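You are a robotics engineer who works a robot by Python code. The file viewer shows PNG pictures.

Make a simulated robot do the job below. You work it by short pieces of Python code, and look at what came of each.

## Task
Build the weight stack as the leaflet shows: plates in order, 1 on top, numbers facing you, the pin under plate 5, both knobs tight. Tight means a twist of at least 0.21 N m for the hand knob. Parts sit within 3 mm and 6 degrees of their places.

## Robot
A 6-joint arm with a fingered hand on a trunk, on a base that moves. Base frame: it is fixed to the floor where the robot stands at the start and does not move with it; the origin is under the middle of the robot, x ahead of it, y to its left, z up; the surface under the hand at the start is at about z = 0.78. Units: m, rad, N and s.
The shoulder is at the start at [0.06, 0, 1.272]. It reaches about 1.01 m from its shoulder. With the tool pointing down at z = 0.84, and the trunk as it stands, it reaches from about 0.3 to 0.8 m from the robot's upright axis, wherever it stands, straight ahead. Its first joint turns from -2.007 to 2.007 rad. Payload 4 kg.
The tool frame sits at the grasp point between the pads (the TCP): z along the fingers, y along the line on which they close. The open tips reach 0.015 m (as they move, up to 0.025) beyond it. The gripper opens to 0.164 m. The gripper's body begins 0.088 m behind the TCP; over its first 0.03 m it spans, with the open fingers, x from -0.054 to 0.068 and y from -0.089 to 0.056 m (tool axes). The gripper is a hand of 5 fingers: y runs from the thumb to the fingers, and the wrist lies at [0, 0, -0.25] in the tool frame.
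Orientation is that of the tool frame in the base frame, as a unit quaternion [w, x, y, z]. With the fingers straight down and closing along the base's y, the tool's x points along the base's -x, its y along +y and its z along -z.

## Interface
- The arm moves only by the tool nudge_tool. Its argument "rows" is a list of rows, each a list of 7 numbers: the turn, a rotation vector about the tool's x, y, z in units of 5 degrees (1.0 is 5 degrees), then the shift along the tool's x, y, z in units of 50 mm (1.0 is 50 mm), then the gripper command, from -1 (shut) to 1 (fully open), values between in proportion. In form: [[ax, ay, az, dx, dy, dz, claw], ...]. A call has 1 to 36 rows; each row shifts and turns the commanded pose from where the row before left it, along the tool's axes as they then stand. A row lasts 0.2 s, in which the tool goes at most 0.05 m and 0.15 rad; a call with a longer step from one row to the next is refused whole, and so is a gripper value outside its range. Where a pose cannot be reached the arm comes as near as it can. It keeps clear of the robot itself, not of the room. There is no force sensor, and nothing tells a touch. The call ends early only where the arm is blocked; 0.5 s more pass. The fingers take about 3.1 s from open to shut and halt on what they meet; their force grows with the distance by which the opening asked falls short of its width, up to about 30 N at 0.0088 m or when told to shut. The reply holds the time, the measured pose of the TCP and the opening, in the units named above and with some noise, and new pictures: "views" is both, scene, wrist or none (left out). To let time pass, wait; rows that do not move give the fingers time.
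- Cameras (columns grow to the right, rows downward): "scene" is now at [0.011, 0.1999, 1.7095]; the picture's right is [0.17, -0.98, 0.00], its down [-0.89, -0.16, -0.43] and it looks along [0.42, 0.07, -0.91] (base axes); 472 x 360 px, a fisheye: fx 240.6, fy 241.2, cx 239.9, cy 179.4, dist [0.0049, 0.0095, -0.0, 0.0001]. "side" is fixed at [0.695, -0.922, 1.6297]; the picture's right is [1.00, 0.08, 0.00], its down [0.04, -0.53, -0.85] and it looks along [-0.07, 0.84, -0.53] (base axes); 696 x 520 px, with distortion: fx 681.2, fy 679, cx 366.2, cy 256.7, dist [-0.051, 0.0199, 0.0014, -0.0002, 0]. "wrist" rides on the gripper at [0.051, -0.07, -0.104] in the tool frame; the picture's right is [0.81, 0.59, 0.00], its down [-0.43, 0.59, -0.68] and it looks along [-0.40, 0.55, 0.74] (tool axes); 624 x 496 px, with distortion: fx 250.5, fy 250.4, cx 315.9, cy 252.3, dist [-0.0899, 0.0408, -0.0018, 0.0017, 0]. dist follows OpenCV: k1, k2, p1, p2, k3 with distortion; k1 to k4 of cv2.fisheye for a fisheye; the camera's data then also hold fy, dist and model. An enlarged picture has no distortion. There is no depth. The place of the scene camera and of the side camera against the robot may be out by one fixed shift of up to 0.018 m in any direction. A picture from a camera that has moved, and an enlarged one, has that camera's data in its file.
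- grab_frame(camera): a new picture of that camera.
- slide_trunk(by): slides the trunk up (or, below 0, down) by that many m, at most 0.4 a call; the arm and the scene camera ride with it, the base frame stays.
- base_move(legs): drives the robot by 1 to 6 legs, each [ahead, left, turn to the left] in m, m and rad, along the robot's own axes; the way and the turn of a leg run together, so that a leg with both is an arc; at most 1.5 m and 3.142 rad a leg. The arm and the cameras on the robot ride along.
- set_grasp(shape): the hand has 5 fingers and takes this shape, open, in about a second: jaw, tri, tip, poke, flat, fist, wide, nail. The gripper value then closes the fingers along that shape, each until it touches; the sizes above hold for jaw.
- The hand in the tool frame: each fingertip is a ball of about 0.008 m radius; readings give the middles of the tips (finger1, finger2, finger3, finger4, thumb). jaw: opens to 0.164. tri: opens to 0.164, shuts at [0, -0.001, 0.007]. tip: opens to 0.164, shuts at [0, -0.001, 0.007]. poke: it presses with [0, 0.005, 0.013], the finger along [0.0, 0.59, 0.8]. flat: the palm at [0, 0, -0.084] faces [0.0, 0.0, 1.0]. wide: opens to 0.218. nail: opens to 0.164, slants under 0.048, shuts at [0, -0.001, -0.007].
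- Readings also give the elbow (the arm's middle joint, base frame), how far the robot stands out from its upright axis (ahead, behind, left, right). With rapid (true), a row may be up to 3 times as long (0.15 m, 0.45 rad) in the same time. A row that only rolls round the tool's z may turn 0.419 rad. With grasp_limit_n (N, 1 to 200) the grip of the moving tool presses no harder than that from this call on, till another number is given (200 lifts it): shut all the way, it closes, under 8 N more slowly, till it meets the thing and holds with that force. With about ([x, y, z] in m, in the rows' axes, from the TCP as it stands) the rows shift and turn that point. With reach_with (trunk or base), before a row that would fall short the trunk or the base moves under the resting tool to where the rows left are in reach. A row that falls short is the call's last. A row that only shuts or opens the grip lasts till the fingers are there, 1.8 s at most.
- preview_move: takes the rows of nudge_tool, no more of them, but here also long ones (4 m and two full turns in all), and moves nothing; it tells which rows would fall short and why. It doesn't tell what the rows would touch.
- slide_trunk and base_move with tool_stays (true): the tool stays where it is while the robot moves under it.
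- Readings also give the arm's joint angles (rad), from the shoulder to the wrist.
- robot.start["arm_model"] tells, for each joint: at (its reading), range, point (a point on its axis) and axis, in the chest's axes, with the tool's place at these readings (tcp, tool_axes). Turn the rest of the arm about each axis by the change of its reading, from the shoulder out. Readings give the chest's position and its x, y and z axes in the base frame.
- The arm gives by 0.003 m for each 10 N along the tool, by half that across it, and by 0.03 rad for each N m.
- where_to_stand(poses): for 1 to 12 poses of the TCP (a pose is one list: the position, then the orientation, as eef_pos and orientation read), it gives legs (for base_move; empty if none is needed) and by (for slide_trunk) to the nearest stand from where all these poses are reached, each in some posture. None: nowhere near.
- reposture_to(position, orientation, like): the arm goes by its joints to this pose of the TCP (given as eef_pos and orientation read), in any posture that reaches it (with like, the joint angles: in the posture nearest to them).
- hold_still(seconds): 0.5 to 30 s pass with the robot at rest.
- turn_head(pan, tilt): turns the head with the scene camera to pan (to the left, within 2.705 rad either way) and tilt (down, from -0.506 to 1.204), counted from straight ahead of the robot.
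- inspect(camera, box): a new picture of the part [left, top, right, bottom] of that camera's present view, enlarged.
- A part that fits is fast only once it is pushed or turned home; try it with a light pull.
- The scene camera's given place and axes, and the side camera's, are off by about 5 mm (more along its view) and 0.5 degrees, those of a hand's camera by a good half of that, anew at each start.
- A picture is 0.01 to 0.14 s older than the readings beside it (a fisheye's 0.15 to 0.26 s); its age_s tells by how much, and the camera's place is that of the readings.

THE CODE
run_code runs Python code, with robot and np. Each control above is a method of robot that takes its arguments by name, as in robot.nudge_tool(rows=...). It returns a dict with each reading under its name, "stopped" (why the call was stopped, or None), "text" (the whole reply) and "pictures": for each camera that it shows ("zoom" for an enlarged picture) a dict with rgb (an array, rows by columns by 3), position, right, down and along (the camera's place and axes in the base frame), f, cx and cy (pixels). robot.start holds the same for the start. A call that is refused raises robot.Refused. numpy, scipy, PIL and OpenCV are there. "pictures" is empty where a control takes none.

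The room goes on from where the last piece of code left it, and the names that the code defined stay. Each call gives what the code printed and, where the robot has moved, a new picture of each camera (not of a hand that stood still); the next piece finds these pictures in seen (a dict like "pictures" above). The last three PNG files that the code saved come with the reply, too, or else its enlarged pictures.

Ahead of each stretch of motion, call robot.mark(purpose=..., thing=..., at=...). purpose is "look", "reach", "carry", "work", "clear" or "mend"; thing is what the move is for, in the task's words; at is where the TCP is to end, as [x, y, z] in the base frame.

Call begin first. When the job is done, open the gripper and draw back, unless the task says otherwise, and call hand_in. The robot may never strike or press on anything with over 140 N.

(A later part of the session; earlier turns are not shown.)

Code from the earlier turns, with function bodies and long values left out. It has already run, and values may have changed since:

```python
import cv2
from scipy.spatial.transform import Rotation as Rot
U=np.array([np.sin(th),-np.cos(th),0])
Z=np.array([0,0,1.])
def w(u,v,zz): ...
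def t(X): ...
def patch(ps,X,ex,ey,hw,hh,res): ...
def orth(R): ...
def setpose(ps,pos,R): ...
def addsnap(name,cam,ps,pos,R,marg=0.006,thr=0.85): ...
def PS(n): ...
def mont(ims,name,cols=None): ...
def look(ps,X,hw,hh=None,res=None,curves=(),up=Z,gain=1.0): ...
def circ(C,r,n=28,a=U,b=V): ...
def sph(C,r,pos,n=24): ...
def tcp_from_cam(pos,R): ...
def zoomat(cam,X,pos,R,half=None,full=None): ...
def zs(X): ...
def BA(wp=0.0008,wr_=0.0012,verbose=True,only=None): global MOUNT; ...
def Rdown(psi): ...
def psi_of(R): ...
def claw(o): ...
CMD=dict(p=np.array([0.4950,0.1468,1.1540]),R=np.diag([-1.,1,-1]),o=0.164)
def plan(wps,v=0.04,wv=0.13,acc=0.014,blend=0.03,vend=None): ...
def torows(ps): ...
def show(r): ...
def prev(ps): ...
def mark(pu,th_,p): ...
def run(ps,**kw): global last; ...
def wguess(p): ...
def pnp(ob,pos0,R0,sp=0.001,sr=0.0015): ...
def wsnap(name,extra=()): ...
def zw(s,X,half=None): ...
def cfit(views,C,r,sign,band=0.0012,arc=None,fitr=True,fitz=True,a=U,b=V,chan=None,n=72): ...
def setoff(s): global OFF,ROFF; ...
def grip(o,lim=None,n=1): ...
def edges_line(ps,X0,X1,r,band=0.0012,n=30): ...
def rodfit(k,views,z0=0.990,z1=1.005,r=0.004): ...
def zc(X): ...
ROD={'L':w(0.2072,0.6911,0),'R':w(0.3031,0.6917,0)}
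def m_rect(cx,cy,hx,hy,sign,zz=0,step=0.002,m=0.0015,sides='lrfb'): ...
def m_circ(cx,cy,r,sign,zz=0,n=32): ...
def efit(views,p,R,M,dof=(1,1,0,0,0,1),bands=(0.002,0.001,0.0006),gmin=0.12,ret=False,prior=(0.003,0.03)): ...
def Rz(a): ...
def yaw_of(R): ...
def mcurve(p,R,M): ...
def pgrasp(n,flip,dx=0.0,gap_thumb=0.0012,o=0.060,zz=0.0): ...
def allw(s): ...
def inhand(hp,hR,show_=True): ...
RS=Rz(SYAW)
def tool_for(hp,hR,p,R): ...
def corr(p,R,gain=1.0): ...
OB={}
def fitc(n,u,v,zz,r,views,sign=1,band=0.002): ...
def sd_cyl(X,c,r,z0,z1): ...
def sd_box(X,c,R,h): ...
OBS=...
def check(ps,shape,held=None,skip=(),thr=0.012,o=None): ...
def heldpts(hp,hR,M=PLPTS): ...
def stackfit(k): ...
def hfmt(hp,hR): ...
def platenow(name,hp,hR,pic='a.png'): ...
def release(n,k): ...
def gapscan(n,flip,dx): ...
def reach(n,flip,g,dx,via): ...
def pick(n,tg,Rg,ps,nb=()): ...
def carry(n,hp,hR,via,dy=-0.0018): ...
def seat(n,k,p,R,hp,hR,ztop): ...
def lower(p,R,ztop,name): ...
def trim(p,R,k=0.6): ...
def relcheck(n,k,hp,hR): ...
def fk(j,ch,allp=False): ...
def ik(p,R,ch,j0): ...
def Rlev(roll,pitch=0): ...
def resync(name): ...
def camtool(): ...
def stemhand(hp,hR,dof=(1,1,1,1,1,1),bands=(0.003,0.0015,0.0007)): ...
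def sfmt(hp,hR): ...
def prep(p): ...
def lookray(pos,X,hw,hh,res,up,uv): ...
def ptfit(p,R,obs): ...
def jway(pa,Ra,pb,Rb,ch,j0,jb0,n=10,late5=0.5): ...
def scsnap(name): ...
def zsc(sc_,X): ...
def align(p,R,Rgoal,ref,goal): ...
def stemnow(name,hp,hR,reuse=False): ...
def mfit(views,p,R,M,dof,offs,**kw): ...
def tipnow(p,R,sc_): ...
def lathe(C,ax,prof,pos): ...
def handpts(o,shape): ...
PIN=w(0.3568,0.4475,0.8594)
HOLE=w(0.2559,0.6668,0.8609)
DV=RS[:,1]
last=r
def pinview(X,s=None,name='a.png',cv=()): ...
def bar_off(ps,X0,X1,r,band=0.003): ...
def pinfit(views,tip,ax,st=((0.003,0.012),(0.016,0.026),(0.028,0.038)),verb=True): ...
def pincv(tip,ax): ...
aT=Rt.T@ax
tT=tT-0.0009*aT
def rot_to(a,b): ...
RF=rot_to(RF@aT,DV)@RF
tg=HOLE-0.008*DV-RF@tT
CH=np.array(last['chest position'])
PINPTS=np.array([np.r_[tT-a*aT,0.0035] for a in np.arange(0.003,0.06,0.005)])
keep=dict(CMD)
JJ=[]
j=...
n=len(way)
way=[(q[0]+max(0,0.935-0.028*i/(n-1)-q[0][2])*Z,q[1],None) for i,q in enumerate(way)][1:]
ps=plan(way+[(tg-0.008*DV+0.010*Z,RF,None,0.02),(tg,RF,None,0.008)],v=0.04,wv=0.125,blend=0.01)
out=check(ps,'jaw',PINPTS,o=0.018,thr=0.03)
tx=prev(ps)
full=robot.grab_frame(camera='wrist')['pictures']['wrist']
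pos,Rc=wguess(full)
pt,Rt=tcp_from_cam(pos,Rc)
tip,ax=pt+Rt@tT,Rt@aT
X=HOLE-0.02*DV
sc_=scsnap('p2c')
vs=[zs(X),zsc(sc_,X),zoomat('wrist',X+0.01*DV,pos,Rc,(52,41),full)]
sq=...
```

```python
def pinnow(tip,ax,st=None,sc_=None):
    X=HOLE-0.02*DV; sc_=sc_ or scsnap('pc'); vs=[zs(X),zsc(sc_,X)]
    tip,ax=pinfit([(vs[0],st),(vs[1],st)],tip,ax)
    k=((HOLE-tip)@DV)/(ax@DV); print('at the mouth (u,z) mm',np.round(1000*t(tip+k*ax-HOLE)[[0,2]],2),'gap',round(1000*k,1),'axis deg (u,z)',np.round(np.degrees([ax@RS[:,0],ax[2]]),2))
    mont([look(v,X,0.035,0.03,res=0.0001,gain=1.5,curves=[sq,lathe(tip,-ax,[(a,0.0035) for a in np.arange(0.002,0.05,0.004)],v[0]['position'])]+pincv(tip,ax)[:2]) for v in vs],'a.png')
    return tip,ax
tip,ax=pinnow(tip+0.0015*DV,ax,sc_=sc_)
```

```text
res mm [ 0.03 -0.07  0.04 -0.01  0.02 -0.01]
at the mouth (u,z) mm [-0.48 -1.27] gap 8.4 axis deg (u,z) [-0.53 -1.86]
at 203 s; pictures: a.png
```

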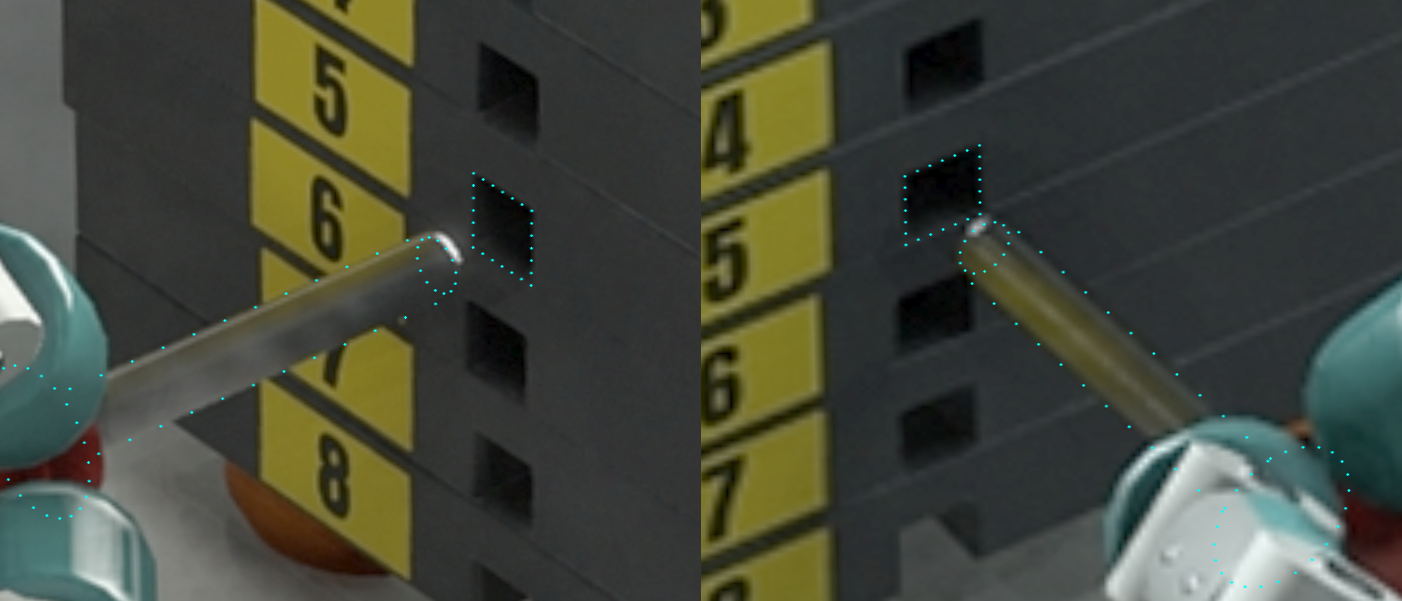

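```python
AIM=HOLE+w(-0.0004,0,-0.0001)
def pinalign(tip,ax,gap,k=1.0):
    dR=Rot.from_rotvec(k*Rot.from_matrix(rot_to(ax,DV)).as_rotvec()).as_matrix(); pt=tip-CMD['R']@tT
    return CMD['p']+(AIM-gap*DV)-(pt+dR@(tip-pt)),dR@CMD['R']
q,Q=pinalign(tip,ax,0.003,0.9)
run(plan([(q-0.002*DV,Q,None,0.003),(q,Q,None,0.003)],blend=0.001))
tip,ax=pinnow(AIM-0.003*DV,DV)
```

```text
t 204.3 at [0.2559 0.5928 0.8606] psi -87.3 err mm [ 1.6 -1.  -0. ] mrad [-5.1 -2.3  7.9] w 0.0169 stopped None j [-0.258, 0.464, 0.0, 2.354, -0.478, -1.173, 1.194] chest z 0.9627
pc 43 8.3970610595399e-05
res mm [ 0.02 -0.05  0.03  0.07 -0.15  0.08]
at the mouth (u,z) mm [-1.67  0.19] gap 3.0 axis deg (u,z) [-1.2  -1.36]
at 204 s; pictures: scene, wrist, side, a.png
```

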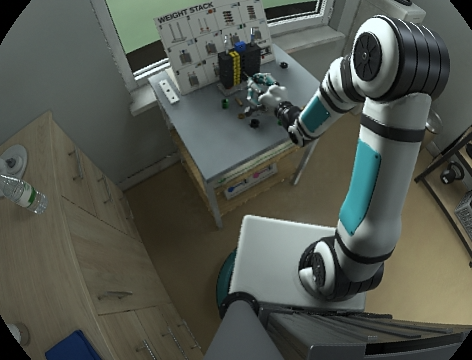

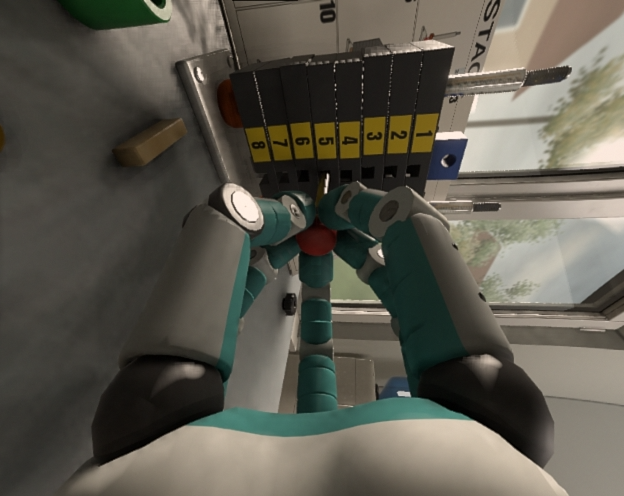

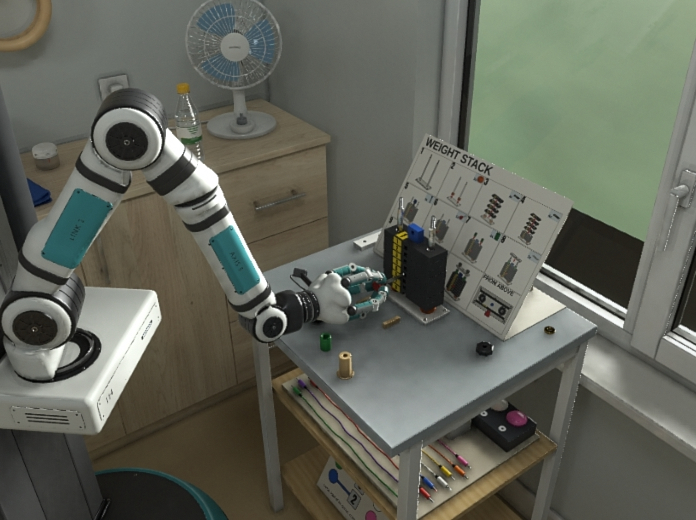

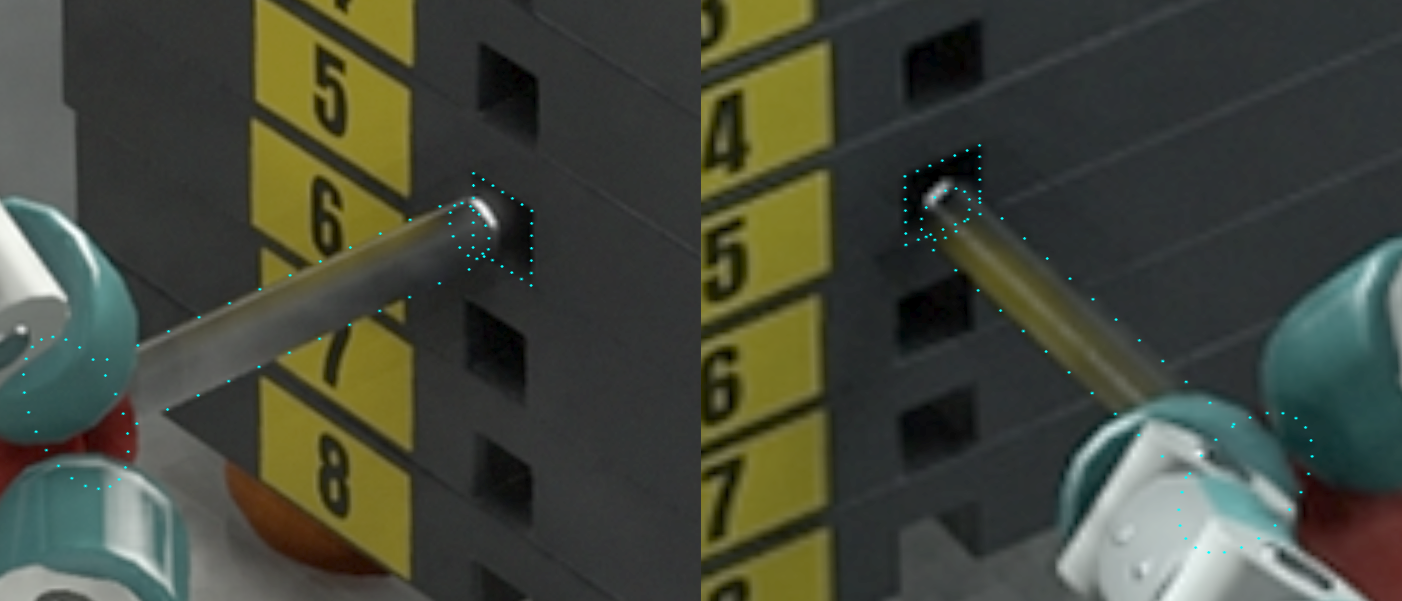

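```python
def knobpix():
    p=robot.inspect(camera='wrist',box=[268,160,372,262])['pictures']['zoom']; c=p['rgb'].astype(float)
    m=(c[...,0]>2.2*c[...,1])&(c[...,0]>35); ys,xs=np.nonzero(m); return np.round([xs.mean(),ys.mean(),np.percentile(ys,99.5),m.sum()],1)
k0=knobpix(); print(k0)
q=CMD['p']+0.0012*U
run(plan([(q,None,None,0.0012),(q+0.003*DV,None,None,0.002),(q+0.012*DV,None,None,0.004)],blend=0.0003))
print(knobpix())
tip,ax=pinnow(AIM+0.0105*DV,DV,st=((0.016,0.024),(0.026,0.034),(0.034,0.042)))
```

```text
[  296.6   390.3   462.  21950. ]
t 205.8 at [0.257  0.6055 0.8611] psi -87.7 err mm [ 1.5 -0.3  0.5] mrad [3.  1.1 6.1] w 0.0169 stopped None j [-0.272, 0.485, 0.0, 2.32, -0.466, -1.168, 1.199] chest z 0.9627
[  297.8   392.2   462.  21280. ]
pc 43 8.454074169014212e-05
res mm [ 0.03 -0.07  0.04 -0.53  1.19 -0.66]
at the mouth (u,z) mm [1.79 2.58] gap -10.7 axis deg (u,z) [9.29 6.62]
at 206 s; pictures: scene, wrist, side, a.png
```

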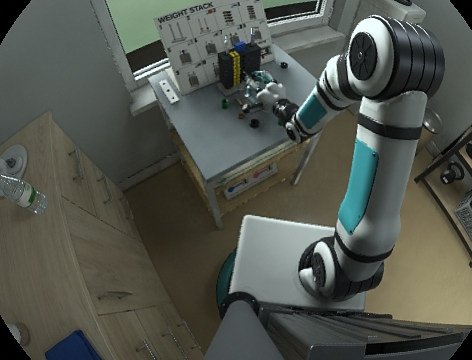

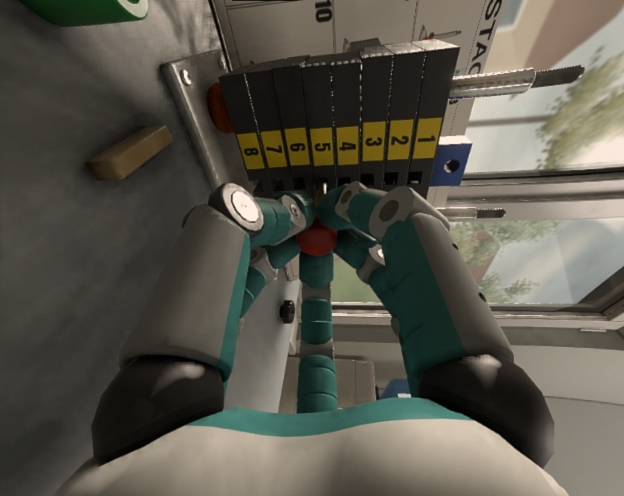

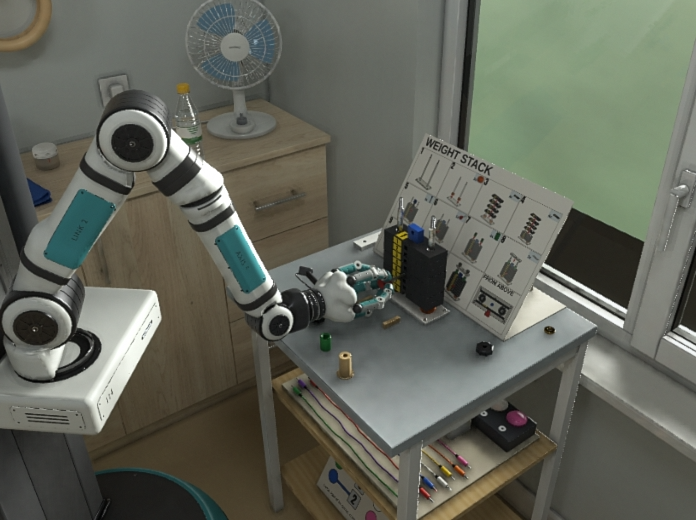

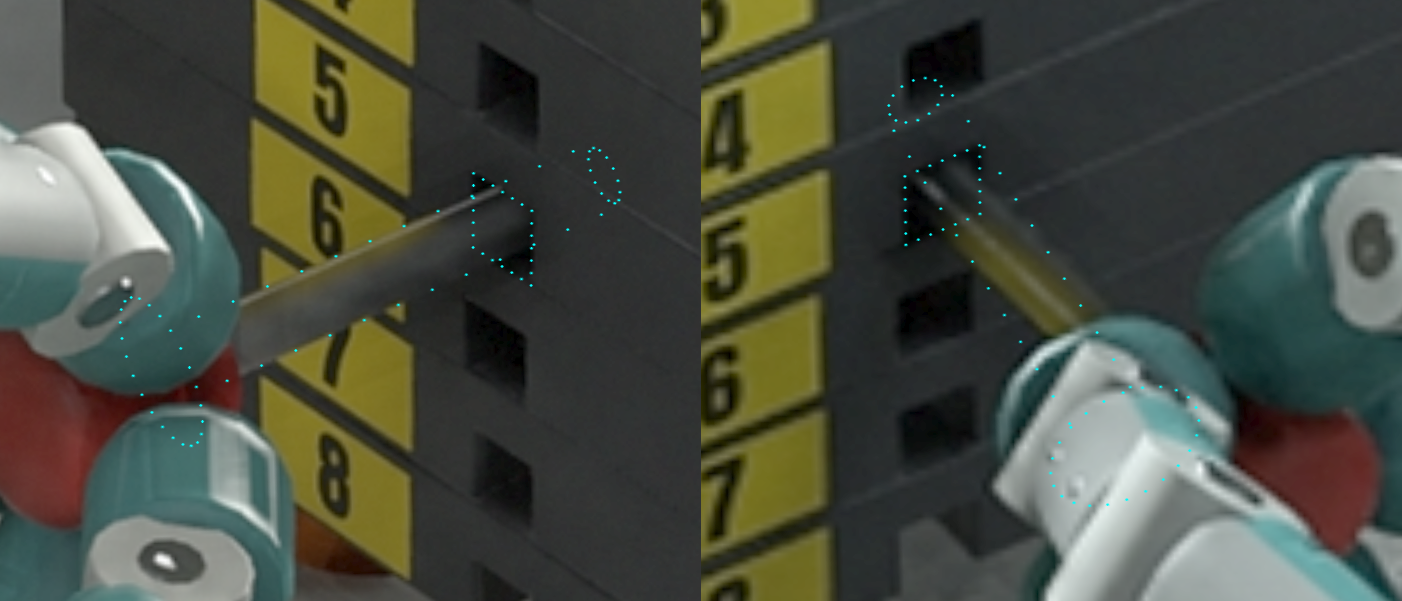

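```python
q=CMD['p']; mark('work','pin',q+0.041*DV)
run(plan([(q+0.014*DV,None,None,0.004)],blend=0.0003)); k1=knobpix(); print(k1)
if abs(k1[2]-462)<5:
    run(plan([(q+0.034*DV,None,None,0.005)],blend=0.0003)); k1=knobpix(); print(k1)
X=HOLE-0.012*DV; sc_=scsnap('pc'); vs=[zs(X),zsc(sc_,X)]
mont([look(v,X,0.03,0.028,res=0.0001,gain=1.5,curves=[sq,circ(AIM,0.008,24,RS[:,0],Z)]) for v in vs],'a.png')
```

```text
t 206.9 at [0.2568 0.617  0.8602] psi -87.7 err mm [ 1.4 -2.8 -0.4] mrad [3.  1.1 6.1] w 0.017 stopped None j [-0.284, 0.503, 0.0, 2.283, -0.456, -1.148, 1.204] chest z 0.9627
[  297.8   391.4   462.  21484. ]
t 208.2 at [0.2564 0.6394 0.8601] psi -87.7 err mm [ 1.2 -0.4 -0.5] mrad [3.  1.1 6.1] w 0.017 stopped None j [-0.309, 0.531, 0.0, 2.227, -0.436, -1.119, 1.21] chest z 0.9627
[  296.7   391.4   462.  21539. ]
pc 43 7.554050672832251e-05
at 208 s; pictures: scene, wrist, side, a.png
```

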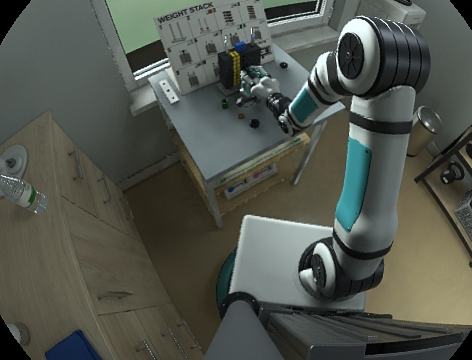

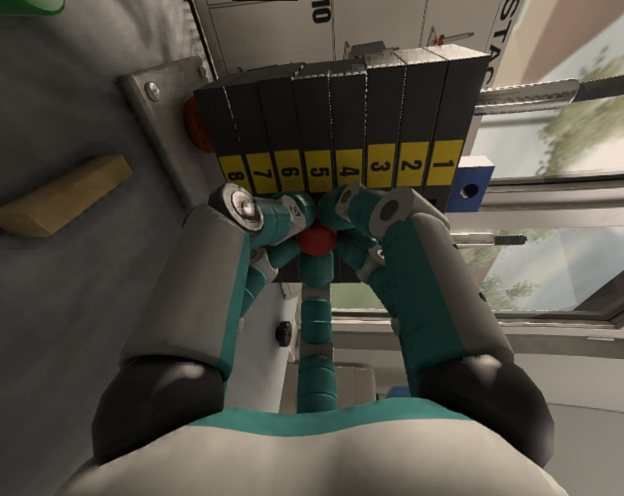

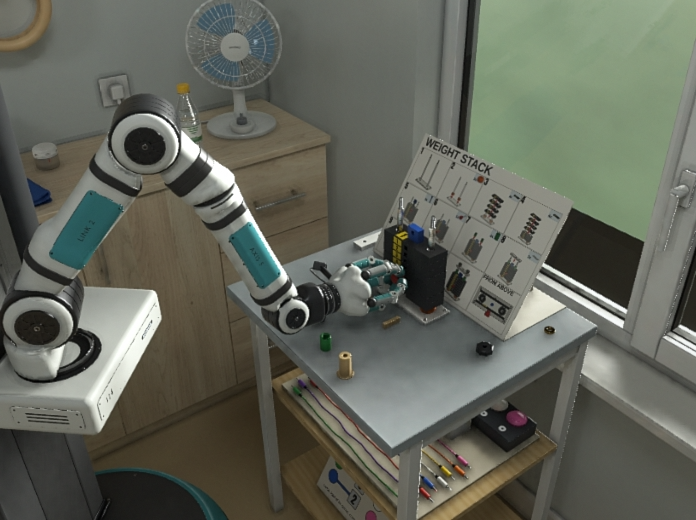

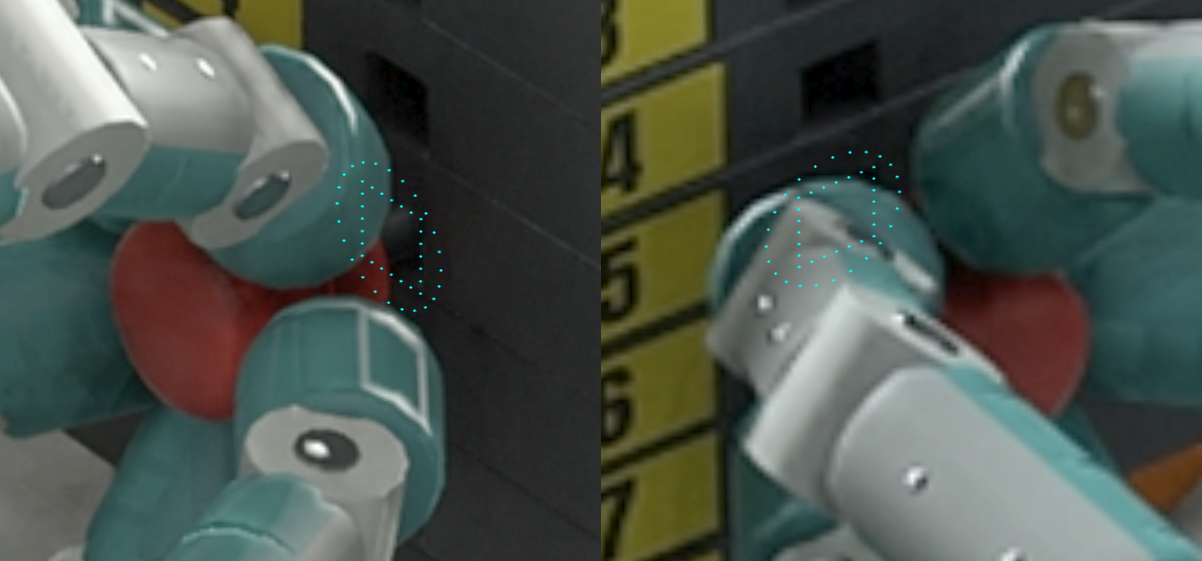

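```python
q=CMD['p']
run(plan([(q+0.006*DV,None,None,0.003),(q+0.0105*DV,None,None,0.0015)],blend=0.0003)); print(knobpix(),last['fingertips'])
X=HOLE-0.012*DV; vs=[zs(X),zsc(sc_,X)]
mont([look(v,X,0.03,0.028,res=0.0001,gain=1.5,curves=[circ(AIM,0.008,24,RS[:,0],Z),circ(AIM-0.022*DV,0.0088,24,RS[:,0],Z)]) for v in vs],'a.png')
```

```text
t 209.8 at [0.2572 0.6472 0.8604] psi -87.5 err mm [ 2.  -3.1 -0.2] mrad [-0.8  0.3  7.5] w 0.0179 stopped None j [-0.318, 0.541, 0.0, 2.203, -0.429, -1.101, 1.213] chest z 0.9627
[  295.9   396.9   467.  21308. ] [[0.0134, -0.0051, 0.0062], [0.0078, 0.0127, 0.0059], [-0.0099, 0.0129, 0.0059], [-0.0154, -0.0054, 0.0055], [-0.0002, -0.0148, 0.0064]]
at 210 s; pictures: scene, wrist, side, a.png
```

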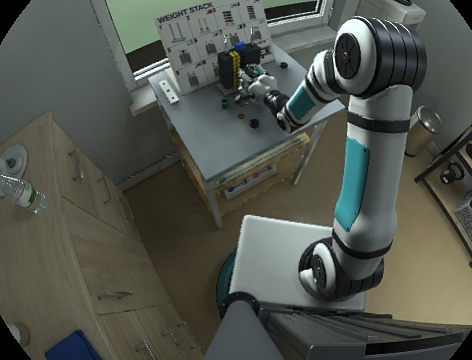

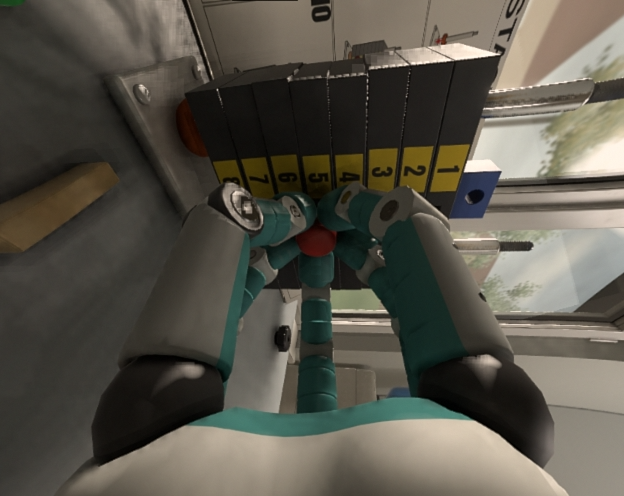

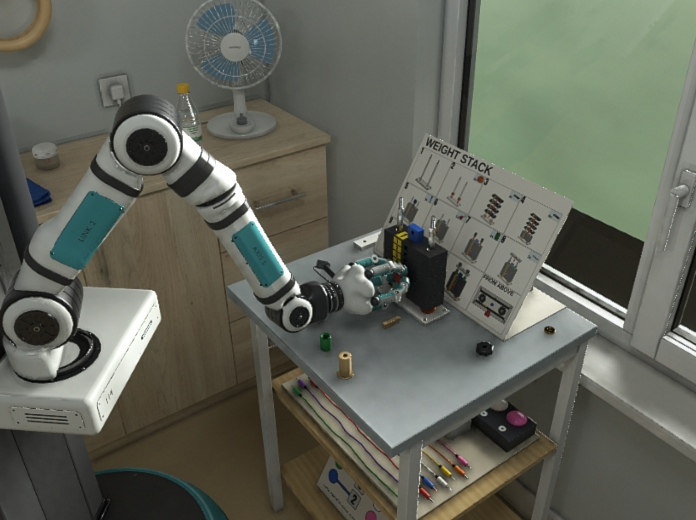

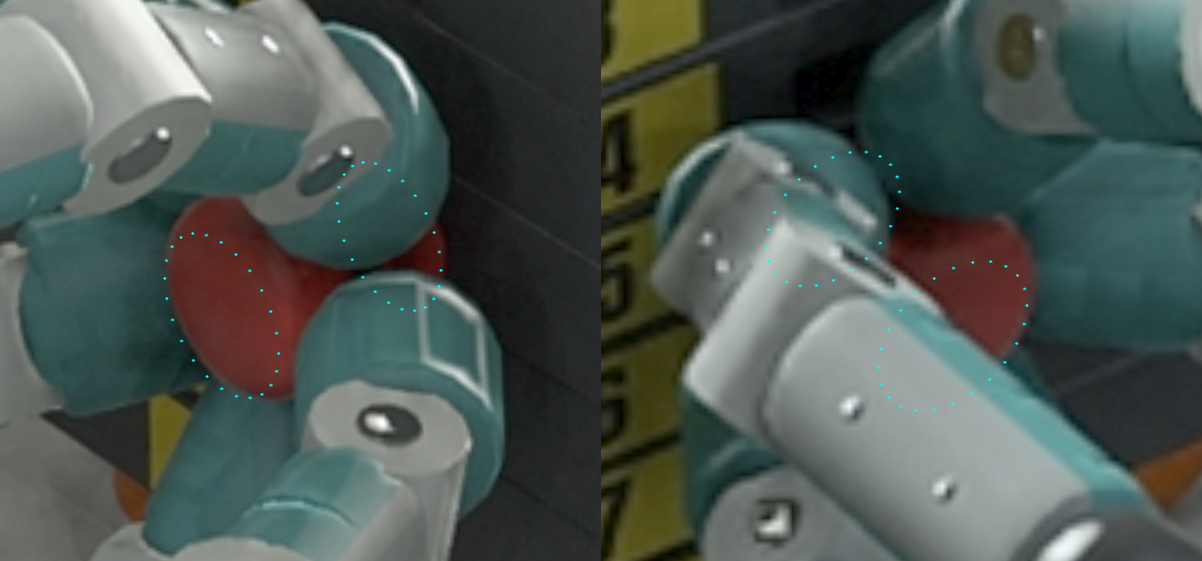

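```python
q=CMD['p']-0.002*DV; mark('clear','pin',q-0.04*DV)
run([(q,CMD['R'],0.0)]); grip(0.036)
OBS['pinknob']=lambda X:sd_box(X,AIM-0.011*DV,RS,np.array([0.011,0.011,0.011]))
G1=OB['g1'].copy(); G1[2]=0.8125; RG=Rdown(-75)
CH=np.array(last['chest position'])
way=jway(q-0.045*DV+0.03*Z,CMD['R'],G1+0.085*Z,RG,CH,last['joint angles'],[-0.2,0.4,0,1.8,0,1.1,0.7])
n=len(way); way=[(a[0]+max(0,0.89-a[0][2])*Z,a[1],None) for i,a in enumerate(way)]
print([np.round(t(a[0]),3).tolist() for a in way])
ps=plan([(q-0.028*DV,None,None,0.012)]+way+[(G1+0.035*Z,RG,0.036,0.025)],v=0.04,wv=0.13,blend=0.01)
out=check(ps,'jaw',thr=0.025); tx=prev(ps); print(tx[:100])
keep=dict(CMD); CMD.update(p=ps[3][0],R=ps[3][1]); out=check(ps[4:-1],'jaw',thr=0.025); CMD.update(keep)
```

```text
t 210.3 at [0.2571 0.6471 0.8603] psi -87.7 err mm [ 1.9 -1.2 -0.3] mrad [1.5 1.3 6.2] w 0.0176 stopped None j [-0.316, 0.541, 0.0, 2.204, -0.429, -1.105, 1.213] chest z 0.9627
t 211.7 at [0.2563 0.6471 0.8599] psi -87.7 err mm [ 1.1 -1.2 -0.7] mrad [1.5 1.3 6.2] w 0.0353 stopped None j [-0.318, 0.541, 0.0, 2.201, -0.429, -1.103, 1.213] chest z 0.9627
[[0.025, -0.0083, 0.0073], [0.0167, 0.0213, 0.0072], [-0.0158, 0.0213, 0.0076], [-0.0247, -0.0084, 0.0072], [0.0008, -0.0259, 0.0071]]
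[-0.28  0.4   0.    2.34 -0.46 -1.1   1.23] [-0.33  0.17  0.    1.89 -0.    1.08  0.92] 0.23 0.33
[[0.255, 0.603, 0.891], [0.296, 0.61, 0.89], [0.327, 0.608, 0.89], [0.346, 0.6, 0.89], [0.347, 0.591, 0.89], [0.339, 0.58, 0.89], [0.328, 0.563, 0.89], [0.316, 0.542, 0.89], [0.303, 0.518, 0.89], [0.289, 0.49, 0.89], [0.274, 0.46, 0.897]]
20 rows; near: {'table': (0.0187, 'f4', 0), 'stack': (0.0063, 'f1', 0), 'stick': (0.0163, 'f4', 0), 'pinknob': (0.0022, 'f1', 0)}
would fall short: row 11 (row 11: the arm can't take that pose from this posture; short by 0.009 m a
15 rows; near: {'pinknob': (0.0234, 'f5', 1)}
at 212 s; pictures: scene, wrist, side
```

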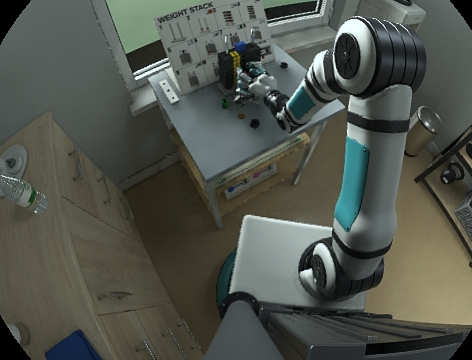

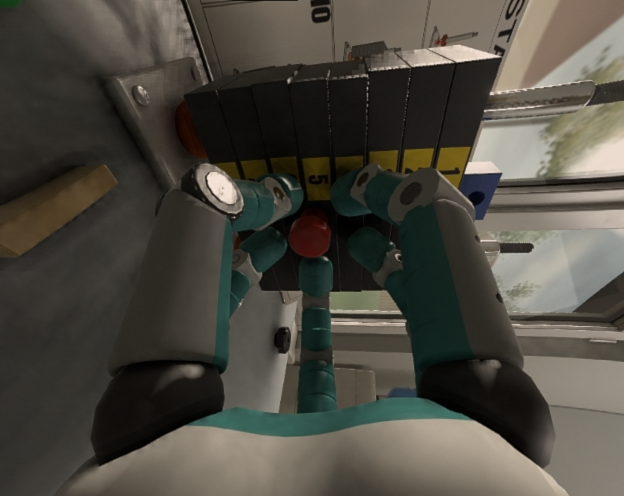

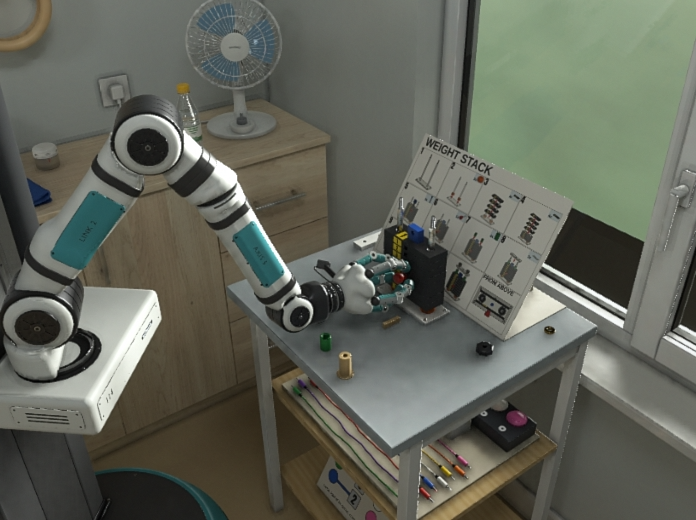

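```python
way=jway(q-0.045*DV+0.045*Z,CMD['R'],G1+0.11*Z,RG,CH,last['joint angles'],[-0.2,0.4,0,1.8,0,1.1,0.7])
print([np.round(t(a[0]),3).tolist() for a in way])
ps=plan([(q-0.028*DV,None,None,0.012)]+way+[(G1+0.035*Z,RG,0.036,0.025)],v=0.04,wv=0.13,blend=0.01)
tx=prev(ps); print(tx[:300])
keep=dict(CMD); CMD.update(p=ps[3][0],R=ps[3][1]); out=check(ps[4:-1],'jaw',thr=0.03); CMD.update(keep)
if tx.startswith('every') and all(v[0]>0.012 for v in out.values()):
    mark('reach','green spacer',G1-0.004*Z); run(ps)
    full=robot.grab_frame(camera='wrist')['pictures']['wrist']; pos,Rc=wguess(full); pt,Rt=tcp_from_cam(pos,Rc)
    vw=zoomat('wrist',G1,pos,Rc,None,full); C,rr,e=cfit([vw],OB['g1'],0.00675,1,band=0.003,fitr=False,fitz=False); print(1000*t(C-OB['g1']),e,1000*t(pt-CMD['p']))
    X=AIM-0.01*DV
    mont([look(vw,G1,0.025,res=0.0001,curves=[circ(C,rr)]),look(zs(X),X,0.04,0.025,res=0.0001,gain=1.4,curves=[circ(AIM,0.008,24,RS[:,0],Z),circ(AIM-0.022*DV,0.0088,24,RS[:,0],Z)])],'a.png')
```

```text
[-0.28  0.36  0.    2.34 -0.47 -1.06  1.24] [-0.33  0.15  0.    1.85 -0.    1.14  0.92] 0.22 0.27
[[0.255, 0.603, 0.906], [0.298, 0.61, 0.892], [0.331, 0.608, 0.88], [0.349, 0.601, 0.868], [0.348, 0.593, 0.86], [0.339, 0.581, 0.856], [0.329, 0.565, 0.858], [0.317, 0.544, 0.865], [0.304, 0.519, 0.878], [0.289, 0.491, 0.897], [0.274, 0.46, 0.922]]
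every row is in reach
fingertips at the last pose, as now bent (base frame): [[0.534, 0.12, 0.84], [0.554, 0.096, 0.84], [0.536, 0.069, 0.84], [0.507, 0.078, 0.84], [0.506, 0.109, 0.84]]
16 rows; near: {'pinknob': (0.0234, 'f5', 1)}
t 216.8 at [0.2774 0.459  0.8449] psi -74.6 err mm [ 3.3 -0.6 -2.6] mrad [12.7 -7.1  7.3] w 0.0347 stopped None j [-0.321, 0.222, 0.0, 1.962, -0.002, 0.941, 0.906] chest z 0.9627
[-0.59095894 -0.3026596   0.        ] 0.3988094576496959 [-0.50002491 -1.19165329 -1.60415862]
at 217 s; pictures: scene, wrist, side, a.png
```

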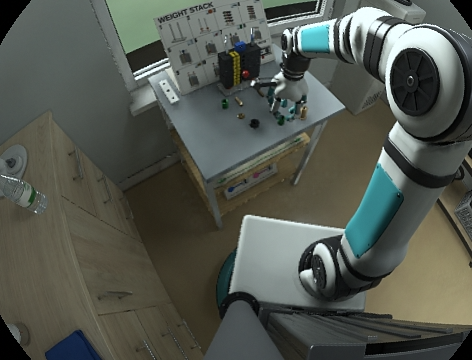

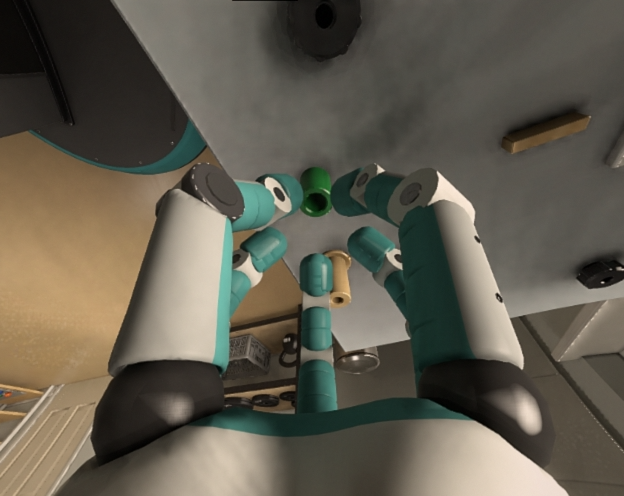

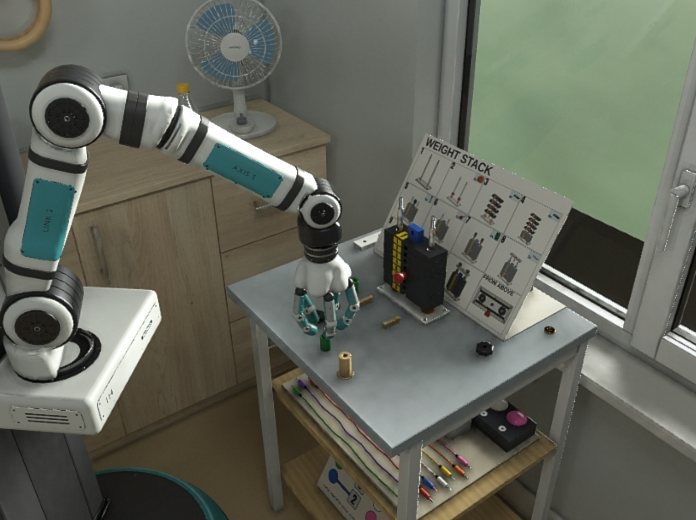

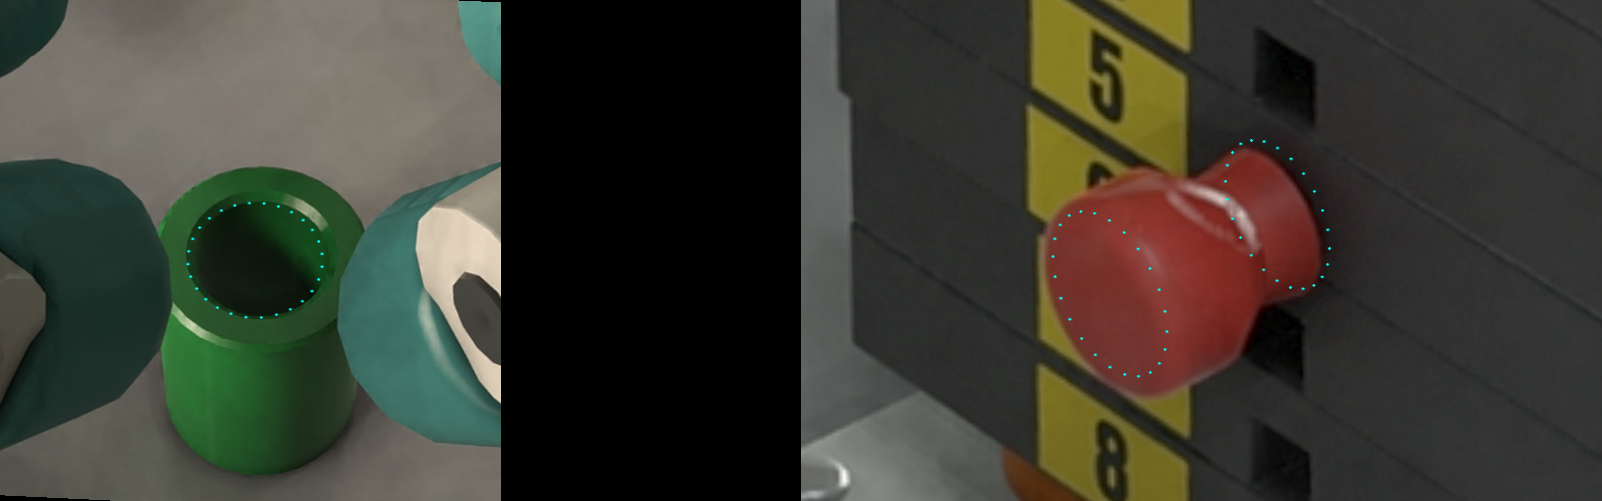

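```python
CMD['p']=pt+w(0.00085,0.00095,0); CMD['R']=Rt
tg=G1-0.0045*Z-RG@np.array([0.001,0.0003,0])
run(plan([(tg+0.018*Z,RG,0.036,0.015),(tg,RG,None,0.009)],blend=0.008))
grip(0.0,12); assert 0.012<last['gripper_width']<0.024
OBS.pop('g1')
mark('carry','green spacer',ROD['R']+0.965*Z)
r=robot.slide_trunk(by=0.25); last=r; print(r['eef_pos'],r['chest position'],r['joint angles'],r['gripper_width'])
s=resync('g0')
def ringhand(r0=0.00675,z0=-0.0037,sign=1,band=0.003,c0=None):
    full=robot.grab_frame(camera='wrist')['pictures']['wrist']; c0=np.array([0.001,0.0003,z0]) if c0 is None else c0
    vw=zoomat('wrist',c0,*camtool(),None,full); ex,ey=np.eye(3)[:2]
    C,rr,e=cfit([vw],c0,r0,sign,band=band,fitr=False,fitz=False,a=ex,b=ey); C,rr,e=cfit([vw],C,r0,sign,band=0.0007,fitr=False,fitz=False,a=ex,b=ey)
    print('ring in hand',np.round(1000*C,2),round(e,3)); return C,vw
C,vw=ringhand()
X=CMD['p']-0.01*Z
mont([look(vw,C,0.02,res=0.0001,curves=[circ(C,0.00675,a=np.eye(3)[0],b=np.eye(3)[1])],up=-Z),look(zs(X),X,0.025,0.02,res=0.0001)],'a.png')
```

```text
t 218.1 at [0.2765 0.4594 0.8075] psi -75.1 err mm [ 2.4  0.9 -0.5] mrad [ 3.4 -2.9 -2.6] w 0.0347 stopped None j [-0.321, 0.288, 0.0, 1.983, -0.002, 0.866, 0.916] chest z 0.9627
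t 219.6 at [0.2763 0.4594 0.8076] psi -75.1 err mm [ 2.2  0.9 -0.4] mrad [ 3.4 -2.9 -2.6] w 0.0173 stopped None j [-0.321, 0.288, 0.0, 1.983, -0.002, 0.866, 0.916] chest z 0.9627
[[0.0174, -0.0033, 0.0055], [0.0102, 0.012, 0.0052], [-0.0099, 0.0124, 0.0059], [-0.0145, -0.0037, 0.0062], [0.0007, -0.0161, 0.0056]]
[0.5273, 0.0954, 1.0568] [0.0184, -0.0549, 1.2117] [-0.321, 0.288, 0.0, 1.984, -0.002, 0.864, 0.916] 0.0172
g0 n 4 res 0.02 tcp [0.2739 0.4594 1.056 ] -cmd mm [-1.68 -0.16 -0.76] mrad [-0.9 -0.6 -1.9]
ring in hand [-0.73  0.35 -3.7 ] 0.07
at 223 s; pictures: scene, wrist, side, a.png
```

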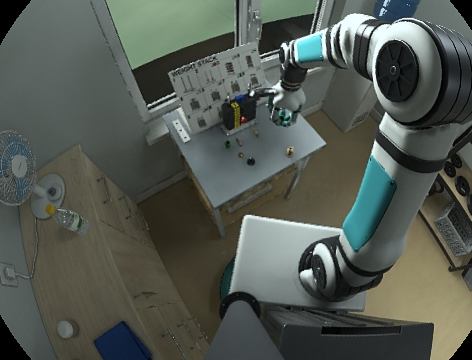

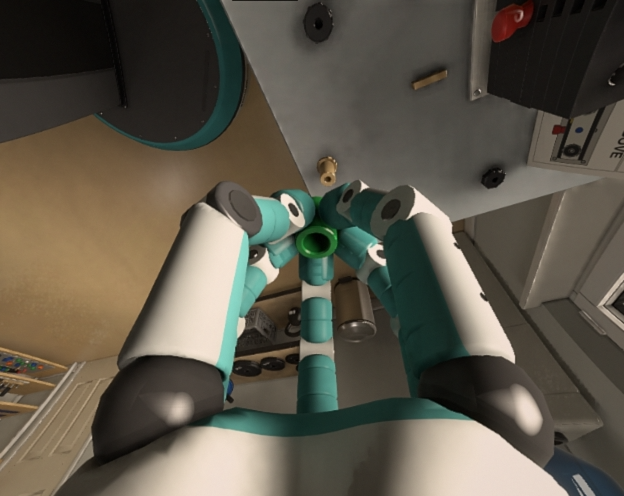

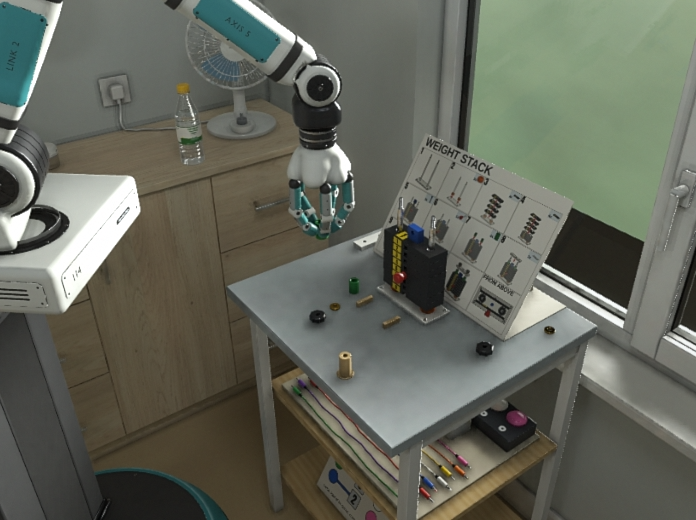

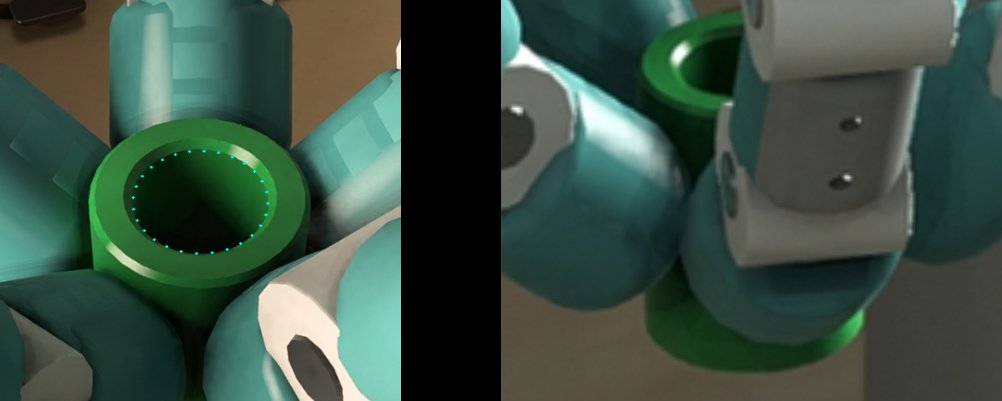

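```python
import inspect as _i
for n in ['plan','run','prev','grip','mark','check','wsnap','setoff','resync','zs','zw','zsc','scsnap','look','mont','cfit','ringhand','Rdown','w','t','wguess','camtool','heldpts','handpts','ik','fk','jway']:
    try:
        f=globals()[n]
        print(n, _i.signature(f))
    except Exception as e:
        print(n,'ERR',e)
print(CMD)
print(t(CMD['p']))
print(last['eef_pos'], last['time'] if 'time' in last else None, list(last.keys()))
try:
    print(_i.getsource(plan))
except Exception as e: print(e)
```

```text
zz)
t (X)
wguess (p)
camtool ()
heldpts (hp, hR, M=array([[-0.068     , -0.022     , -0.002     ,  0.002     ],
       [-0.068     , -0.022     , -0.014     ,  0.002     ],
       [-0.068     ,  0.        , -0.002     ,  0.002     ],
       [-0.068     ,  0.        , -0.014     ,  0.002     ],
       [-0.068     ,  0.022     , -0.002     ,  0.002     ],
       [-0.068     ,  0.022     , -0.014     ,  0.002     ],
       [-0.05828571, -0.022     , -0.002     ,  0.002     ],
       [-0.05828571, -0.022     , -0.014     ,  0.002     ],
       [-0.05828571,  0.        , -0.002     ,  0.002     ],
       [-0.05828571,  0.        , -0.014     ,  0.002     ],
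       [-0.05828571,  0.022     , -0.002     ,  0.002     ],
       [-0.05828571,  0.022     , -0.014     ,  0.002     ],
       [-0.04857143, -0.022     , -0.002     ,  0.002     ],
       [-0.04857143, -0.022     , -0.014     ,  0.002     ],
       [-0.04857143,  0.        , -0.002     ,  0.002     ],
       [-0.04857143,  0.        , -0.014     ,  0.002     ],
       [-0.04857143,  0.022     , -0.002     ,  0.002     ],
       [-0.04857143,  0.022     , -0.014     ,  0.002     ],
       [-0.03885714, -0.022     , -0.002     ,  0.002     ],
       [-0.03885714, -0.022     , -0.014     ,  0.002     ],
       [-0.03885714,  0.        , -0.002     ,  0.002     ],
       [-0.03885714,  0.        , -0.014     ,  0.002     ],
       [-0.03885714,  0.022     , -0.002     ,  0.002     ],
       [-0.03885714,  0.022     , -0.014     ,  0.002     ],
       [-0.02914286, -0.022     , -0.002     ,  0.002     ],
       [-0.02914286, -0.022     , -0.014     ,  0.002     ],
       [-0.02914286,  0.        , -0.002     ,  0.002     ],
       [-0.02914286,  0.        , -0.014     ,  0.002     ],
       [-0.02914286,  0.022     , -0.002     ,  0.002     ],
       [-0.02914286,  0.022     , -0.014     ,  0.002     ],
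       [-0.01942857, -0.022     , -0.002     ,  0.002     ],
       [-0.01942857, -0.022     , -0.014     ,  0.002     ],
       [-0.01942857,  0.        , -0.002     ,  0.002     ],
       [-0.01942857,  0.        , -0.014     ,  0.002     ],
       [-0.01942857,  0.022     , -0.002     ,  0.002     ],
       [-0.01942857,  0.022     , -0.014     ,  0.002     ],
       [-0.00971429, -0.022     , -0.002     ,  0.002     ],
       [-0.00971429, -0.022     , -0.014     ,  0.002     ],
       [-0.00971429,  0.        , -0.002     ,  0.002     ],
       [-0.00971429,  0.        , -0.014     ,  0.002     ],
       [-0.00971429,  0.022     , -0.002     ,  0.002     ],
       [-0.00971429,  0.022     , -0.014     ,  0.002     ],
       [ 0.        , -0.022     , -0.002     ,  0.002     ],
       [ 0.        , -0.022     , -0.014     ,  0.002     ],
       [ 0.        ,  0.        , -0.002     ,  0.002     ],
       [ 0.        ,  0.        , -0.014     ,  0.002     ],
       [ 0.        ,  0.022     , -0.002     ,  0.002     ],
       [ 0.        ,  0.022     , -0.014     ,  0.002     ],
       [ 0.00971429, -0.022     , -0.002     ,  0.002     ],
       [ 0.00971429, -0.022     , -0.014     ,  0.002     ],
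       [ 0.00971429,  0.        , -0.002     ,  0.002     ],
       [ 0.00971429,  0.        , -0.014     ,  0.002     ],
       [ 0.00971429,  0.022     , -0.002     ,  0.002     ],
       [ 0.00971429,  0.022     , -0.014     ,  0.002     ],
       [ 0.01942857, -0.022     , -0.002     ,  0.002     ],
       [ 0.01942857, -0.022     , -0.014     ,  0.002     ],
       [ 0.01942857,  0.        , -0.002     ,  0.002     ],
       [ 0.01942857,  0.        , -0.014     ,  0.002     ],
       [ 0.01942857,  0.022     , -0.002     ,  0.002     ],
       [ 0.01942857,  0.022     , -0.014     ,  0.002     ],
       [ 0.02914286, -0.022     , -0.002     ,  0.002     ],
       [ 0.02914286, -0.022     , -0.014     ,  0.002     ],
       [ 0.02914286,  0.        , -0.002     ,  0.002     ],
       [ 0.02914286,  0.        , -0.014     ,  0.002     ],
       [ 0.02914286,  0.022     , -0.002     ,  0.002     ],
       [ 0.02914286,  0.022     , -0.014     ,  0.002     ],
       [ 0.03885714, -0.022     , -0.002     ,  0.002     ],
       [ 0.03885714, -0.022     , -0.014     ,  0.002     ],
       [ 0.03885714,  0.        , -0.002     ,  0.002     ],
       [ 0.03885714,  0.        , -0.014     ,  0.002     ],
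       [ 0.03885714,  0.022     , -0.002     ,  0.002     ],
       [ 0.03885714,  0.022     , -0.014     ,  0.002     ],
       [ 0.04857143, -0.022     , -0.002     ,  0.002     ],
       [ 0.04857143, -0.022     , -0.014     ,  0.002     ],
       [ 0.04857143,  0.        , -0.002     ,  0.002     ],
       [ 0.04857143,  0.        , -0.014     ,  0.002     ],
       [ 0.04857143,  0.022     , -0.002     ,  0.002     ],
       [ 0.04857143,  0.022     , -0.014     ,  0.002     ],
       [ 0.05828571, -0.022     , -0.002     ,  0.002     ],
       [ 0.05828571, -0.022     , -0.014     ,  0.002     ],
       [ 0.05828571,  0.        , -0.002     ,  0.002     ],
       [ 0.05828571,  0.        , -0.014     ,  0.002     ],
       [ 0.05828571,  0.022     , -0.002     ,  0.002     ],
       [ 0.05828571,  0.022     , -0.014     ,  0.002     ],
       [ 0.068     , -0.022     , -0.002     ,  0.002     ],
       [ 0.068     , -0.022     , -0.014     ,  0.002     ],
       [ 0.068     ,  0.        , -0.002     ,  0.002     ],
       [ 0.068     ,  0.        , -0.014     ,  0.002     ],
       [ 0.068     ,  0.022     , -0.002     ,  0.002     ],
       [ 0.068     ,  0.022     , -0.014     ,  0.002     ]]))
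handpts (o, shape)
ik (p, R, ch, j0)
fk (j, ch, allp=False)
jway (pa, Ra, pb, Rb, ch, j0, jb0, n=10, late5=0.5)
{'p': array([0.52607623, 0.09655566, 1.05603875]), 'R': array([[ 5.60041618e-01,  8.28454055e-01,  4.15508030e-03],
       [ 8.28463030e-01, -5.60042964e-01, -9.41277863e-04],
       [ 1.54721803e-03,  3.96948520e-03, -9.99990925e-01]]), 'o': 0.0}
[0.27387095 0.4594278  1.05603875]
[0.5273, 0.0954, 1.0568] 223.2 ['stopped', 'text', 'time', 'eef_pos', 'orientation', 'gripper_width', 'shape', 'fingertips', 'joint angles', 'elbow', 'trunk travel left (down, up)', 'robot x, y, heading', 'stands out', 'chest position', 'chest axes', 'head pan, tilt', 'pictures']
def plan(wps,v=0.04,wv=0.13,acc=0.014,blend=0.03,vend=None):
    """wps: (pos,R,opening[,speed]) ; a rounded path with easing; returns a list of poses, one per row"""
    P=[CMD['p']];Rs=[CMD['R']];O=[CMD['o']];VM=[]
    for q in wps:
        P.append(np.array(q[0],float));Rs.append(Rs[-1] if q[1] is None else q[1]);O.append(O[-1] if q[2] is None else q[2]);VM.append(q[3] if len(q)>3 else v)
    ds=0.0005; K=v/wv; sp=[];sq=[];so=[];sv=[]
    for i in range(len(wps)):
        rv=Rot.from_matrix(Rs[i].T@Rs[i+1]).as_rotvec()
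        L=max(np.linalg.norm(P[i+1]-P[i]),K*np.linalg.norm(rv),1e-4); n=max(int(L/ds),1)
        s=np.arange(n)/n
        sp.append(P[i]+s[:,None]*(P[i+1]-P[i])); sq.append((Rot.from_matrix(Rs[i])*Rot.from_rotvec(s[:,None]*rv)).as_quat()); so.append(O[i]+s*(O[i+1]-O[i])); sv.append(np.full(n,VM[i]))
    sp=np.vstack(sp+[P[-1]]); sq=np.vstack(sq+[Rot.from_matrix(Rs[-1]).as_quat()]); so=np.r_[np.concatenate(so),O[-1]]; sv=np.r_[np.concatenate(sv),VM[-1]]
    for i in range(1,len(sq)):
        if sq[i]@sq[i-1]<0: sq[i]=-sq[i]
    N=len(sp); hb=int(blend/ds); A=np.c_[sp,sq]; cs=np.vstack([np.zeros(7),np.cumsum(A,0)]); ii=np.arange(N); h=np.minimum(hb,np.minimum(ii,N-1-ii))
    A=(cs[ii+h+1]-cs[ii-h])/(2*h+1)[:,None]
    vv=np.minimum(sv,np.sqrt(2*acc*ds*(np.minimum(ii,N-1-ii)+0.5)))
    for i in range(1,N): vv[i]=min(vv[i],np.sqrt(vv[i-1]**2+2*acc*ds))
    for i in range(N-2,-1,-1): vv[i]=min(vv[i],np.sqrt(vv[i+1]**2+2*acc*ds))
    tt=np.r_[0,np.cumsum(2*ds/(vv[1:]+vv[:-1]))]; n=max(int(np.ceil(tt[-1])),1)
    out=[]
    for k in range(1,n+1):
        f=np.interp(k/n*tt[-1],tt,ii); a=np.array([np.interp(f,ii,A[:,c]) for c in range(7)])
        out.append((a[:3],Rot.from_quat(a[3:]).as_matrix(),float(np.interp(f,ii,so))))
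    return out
at 223 s; pictures: none, as the robot has not moved
```

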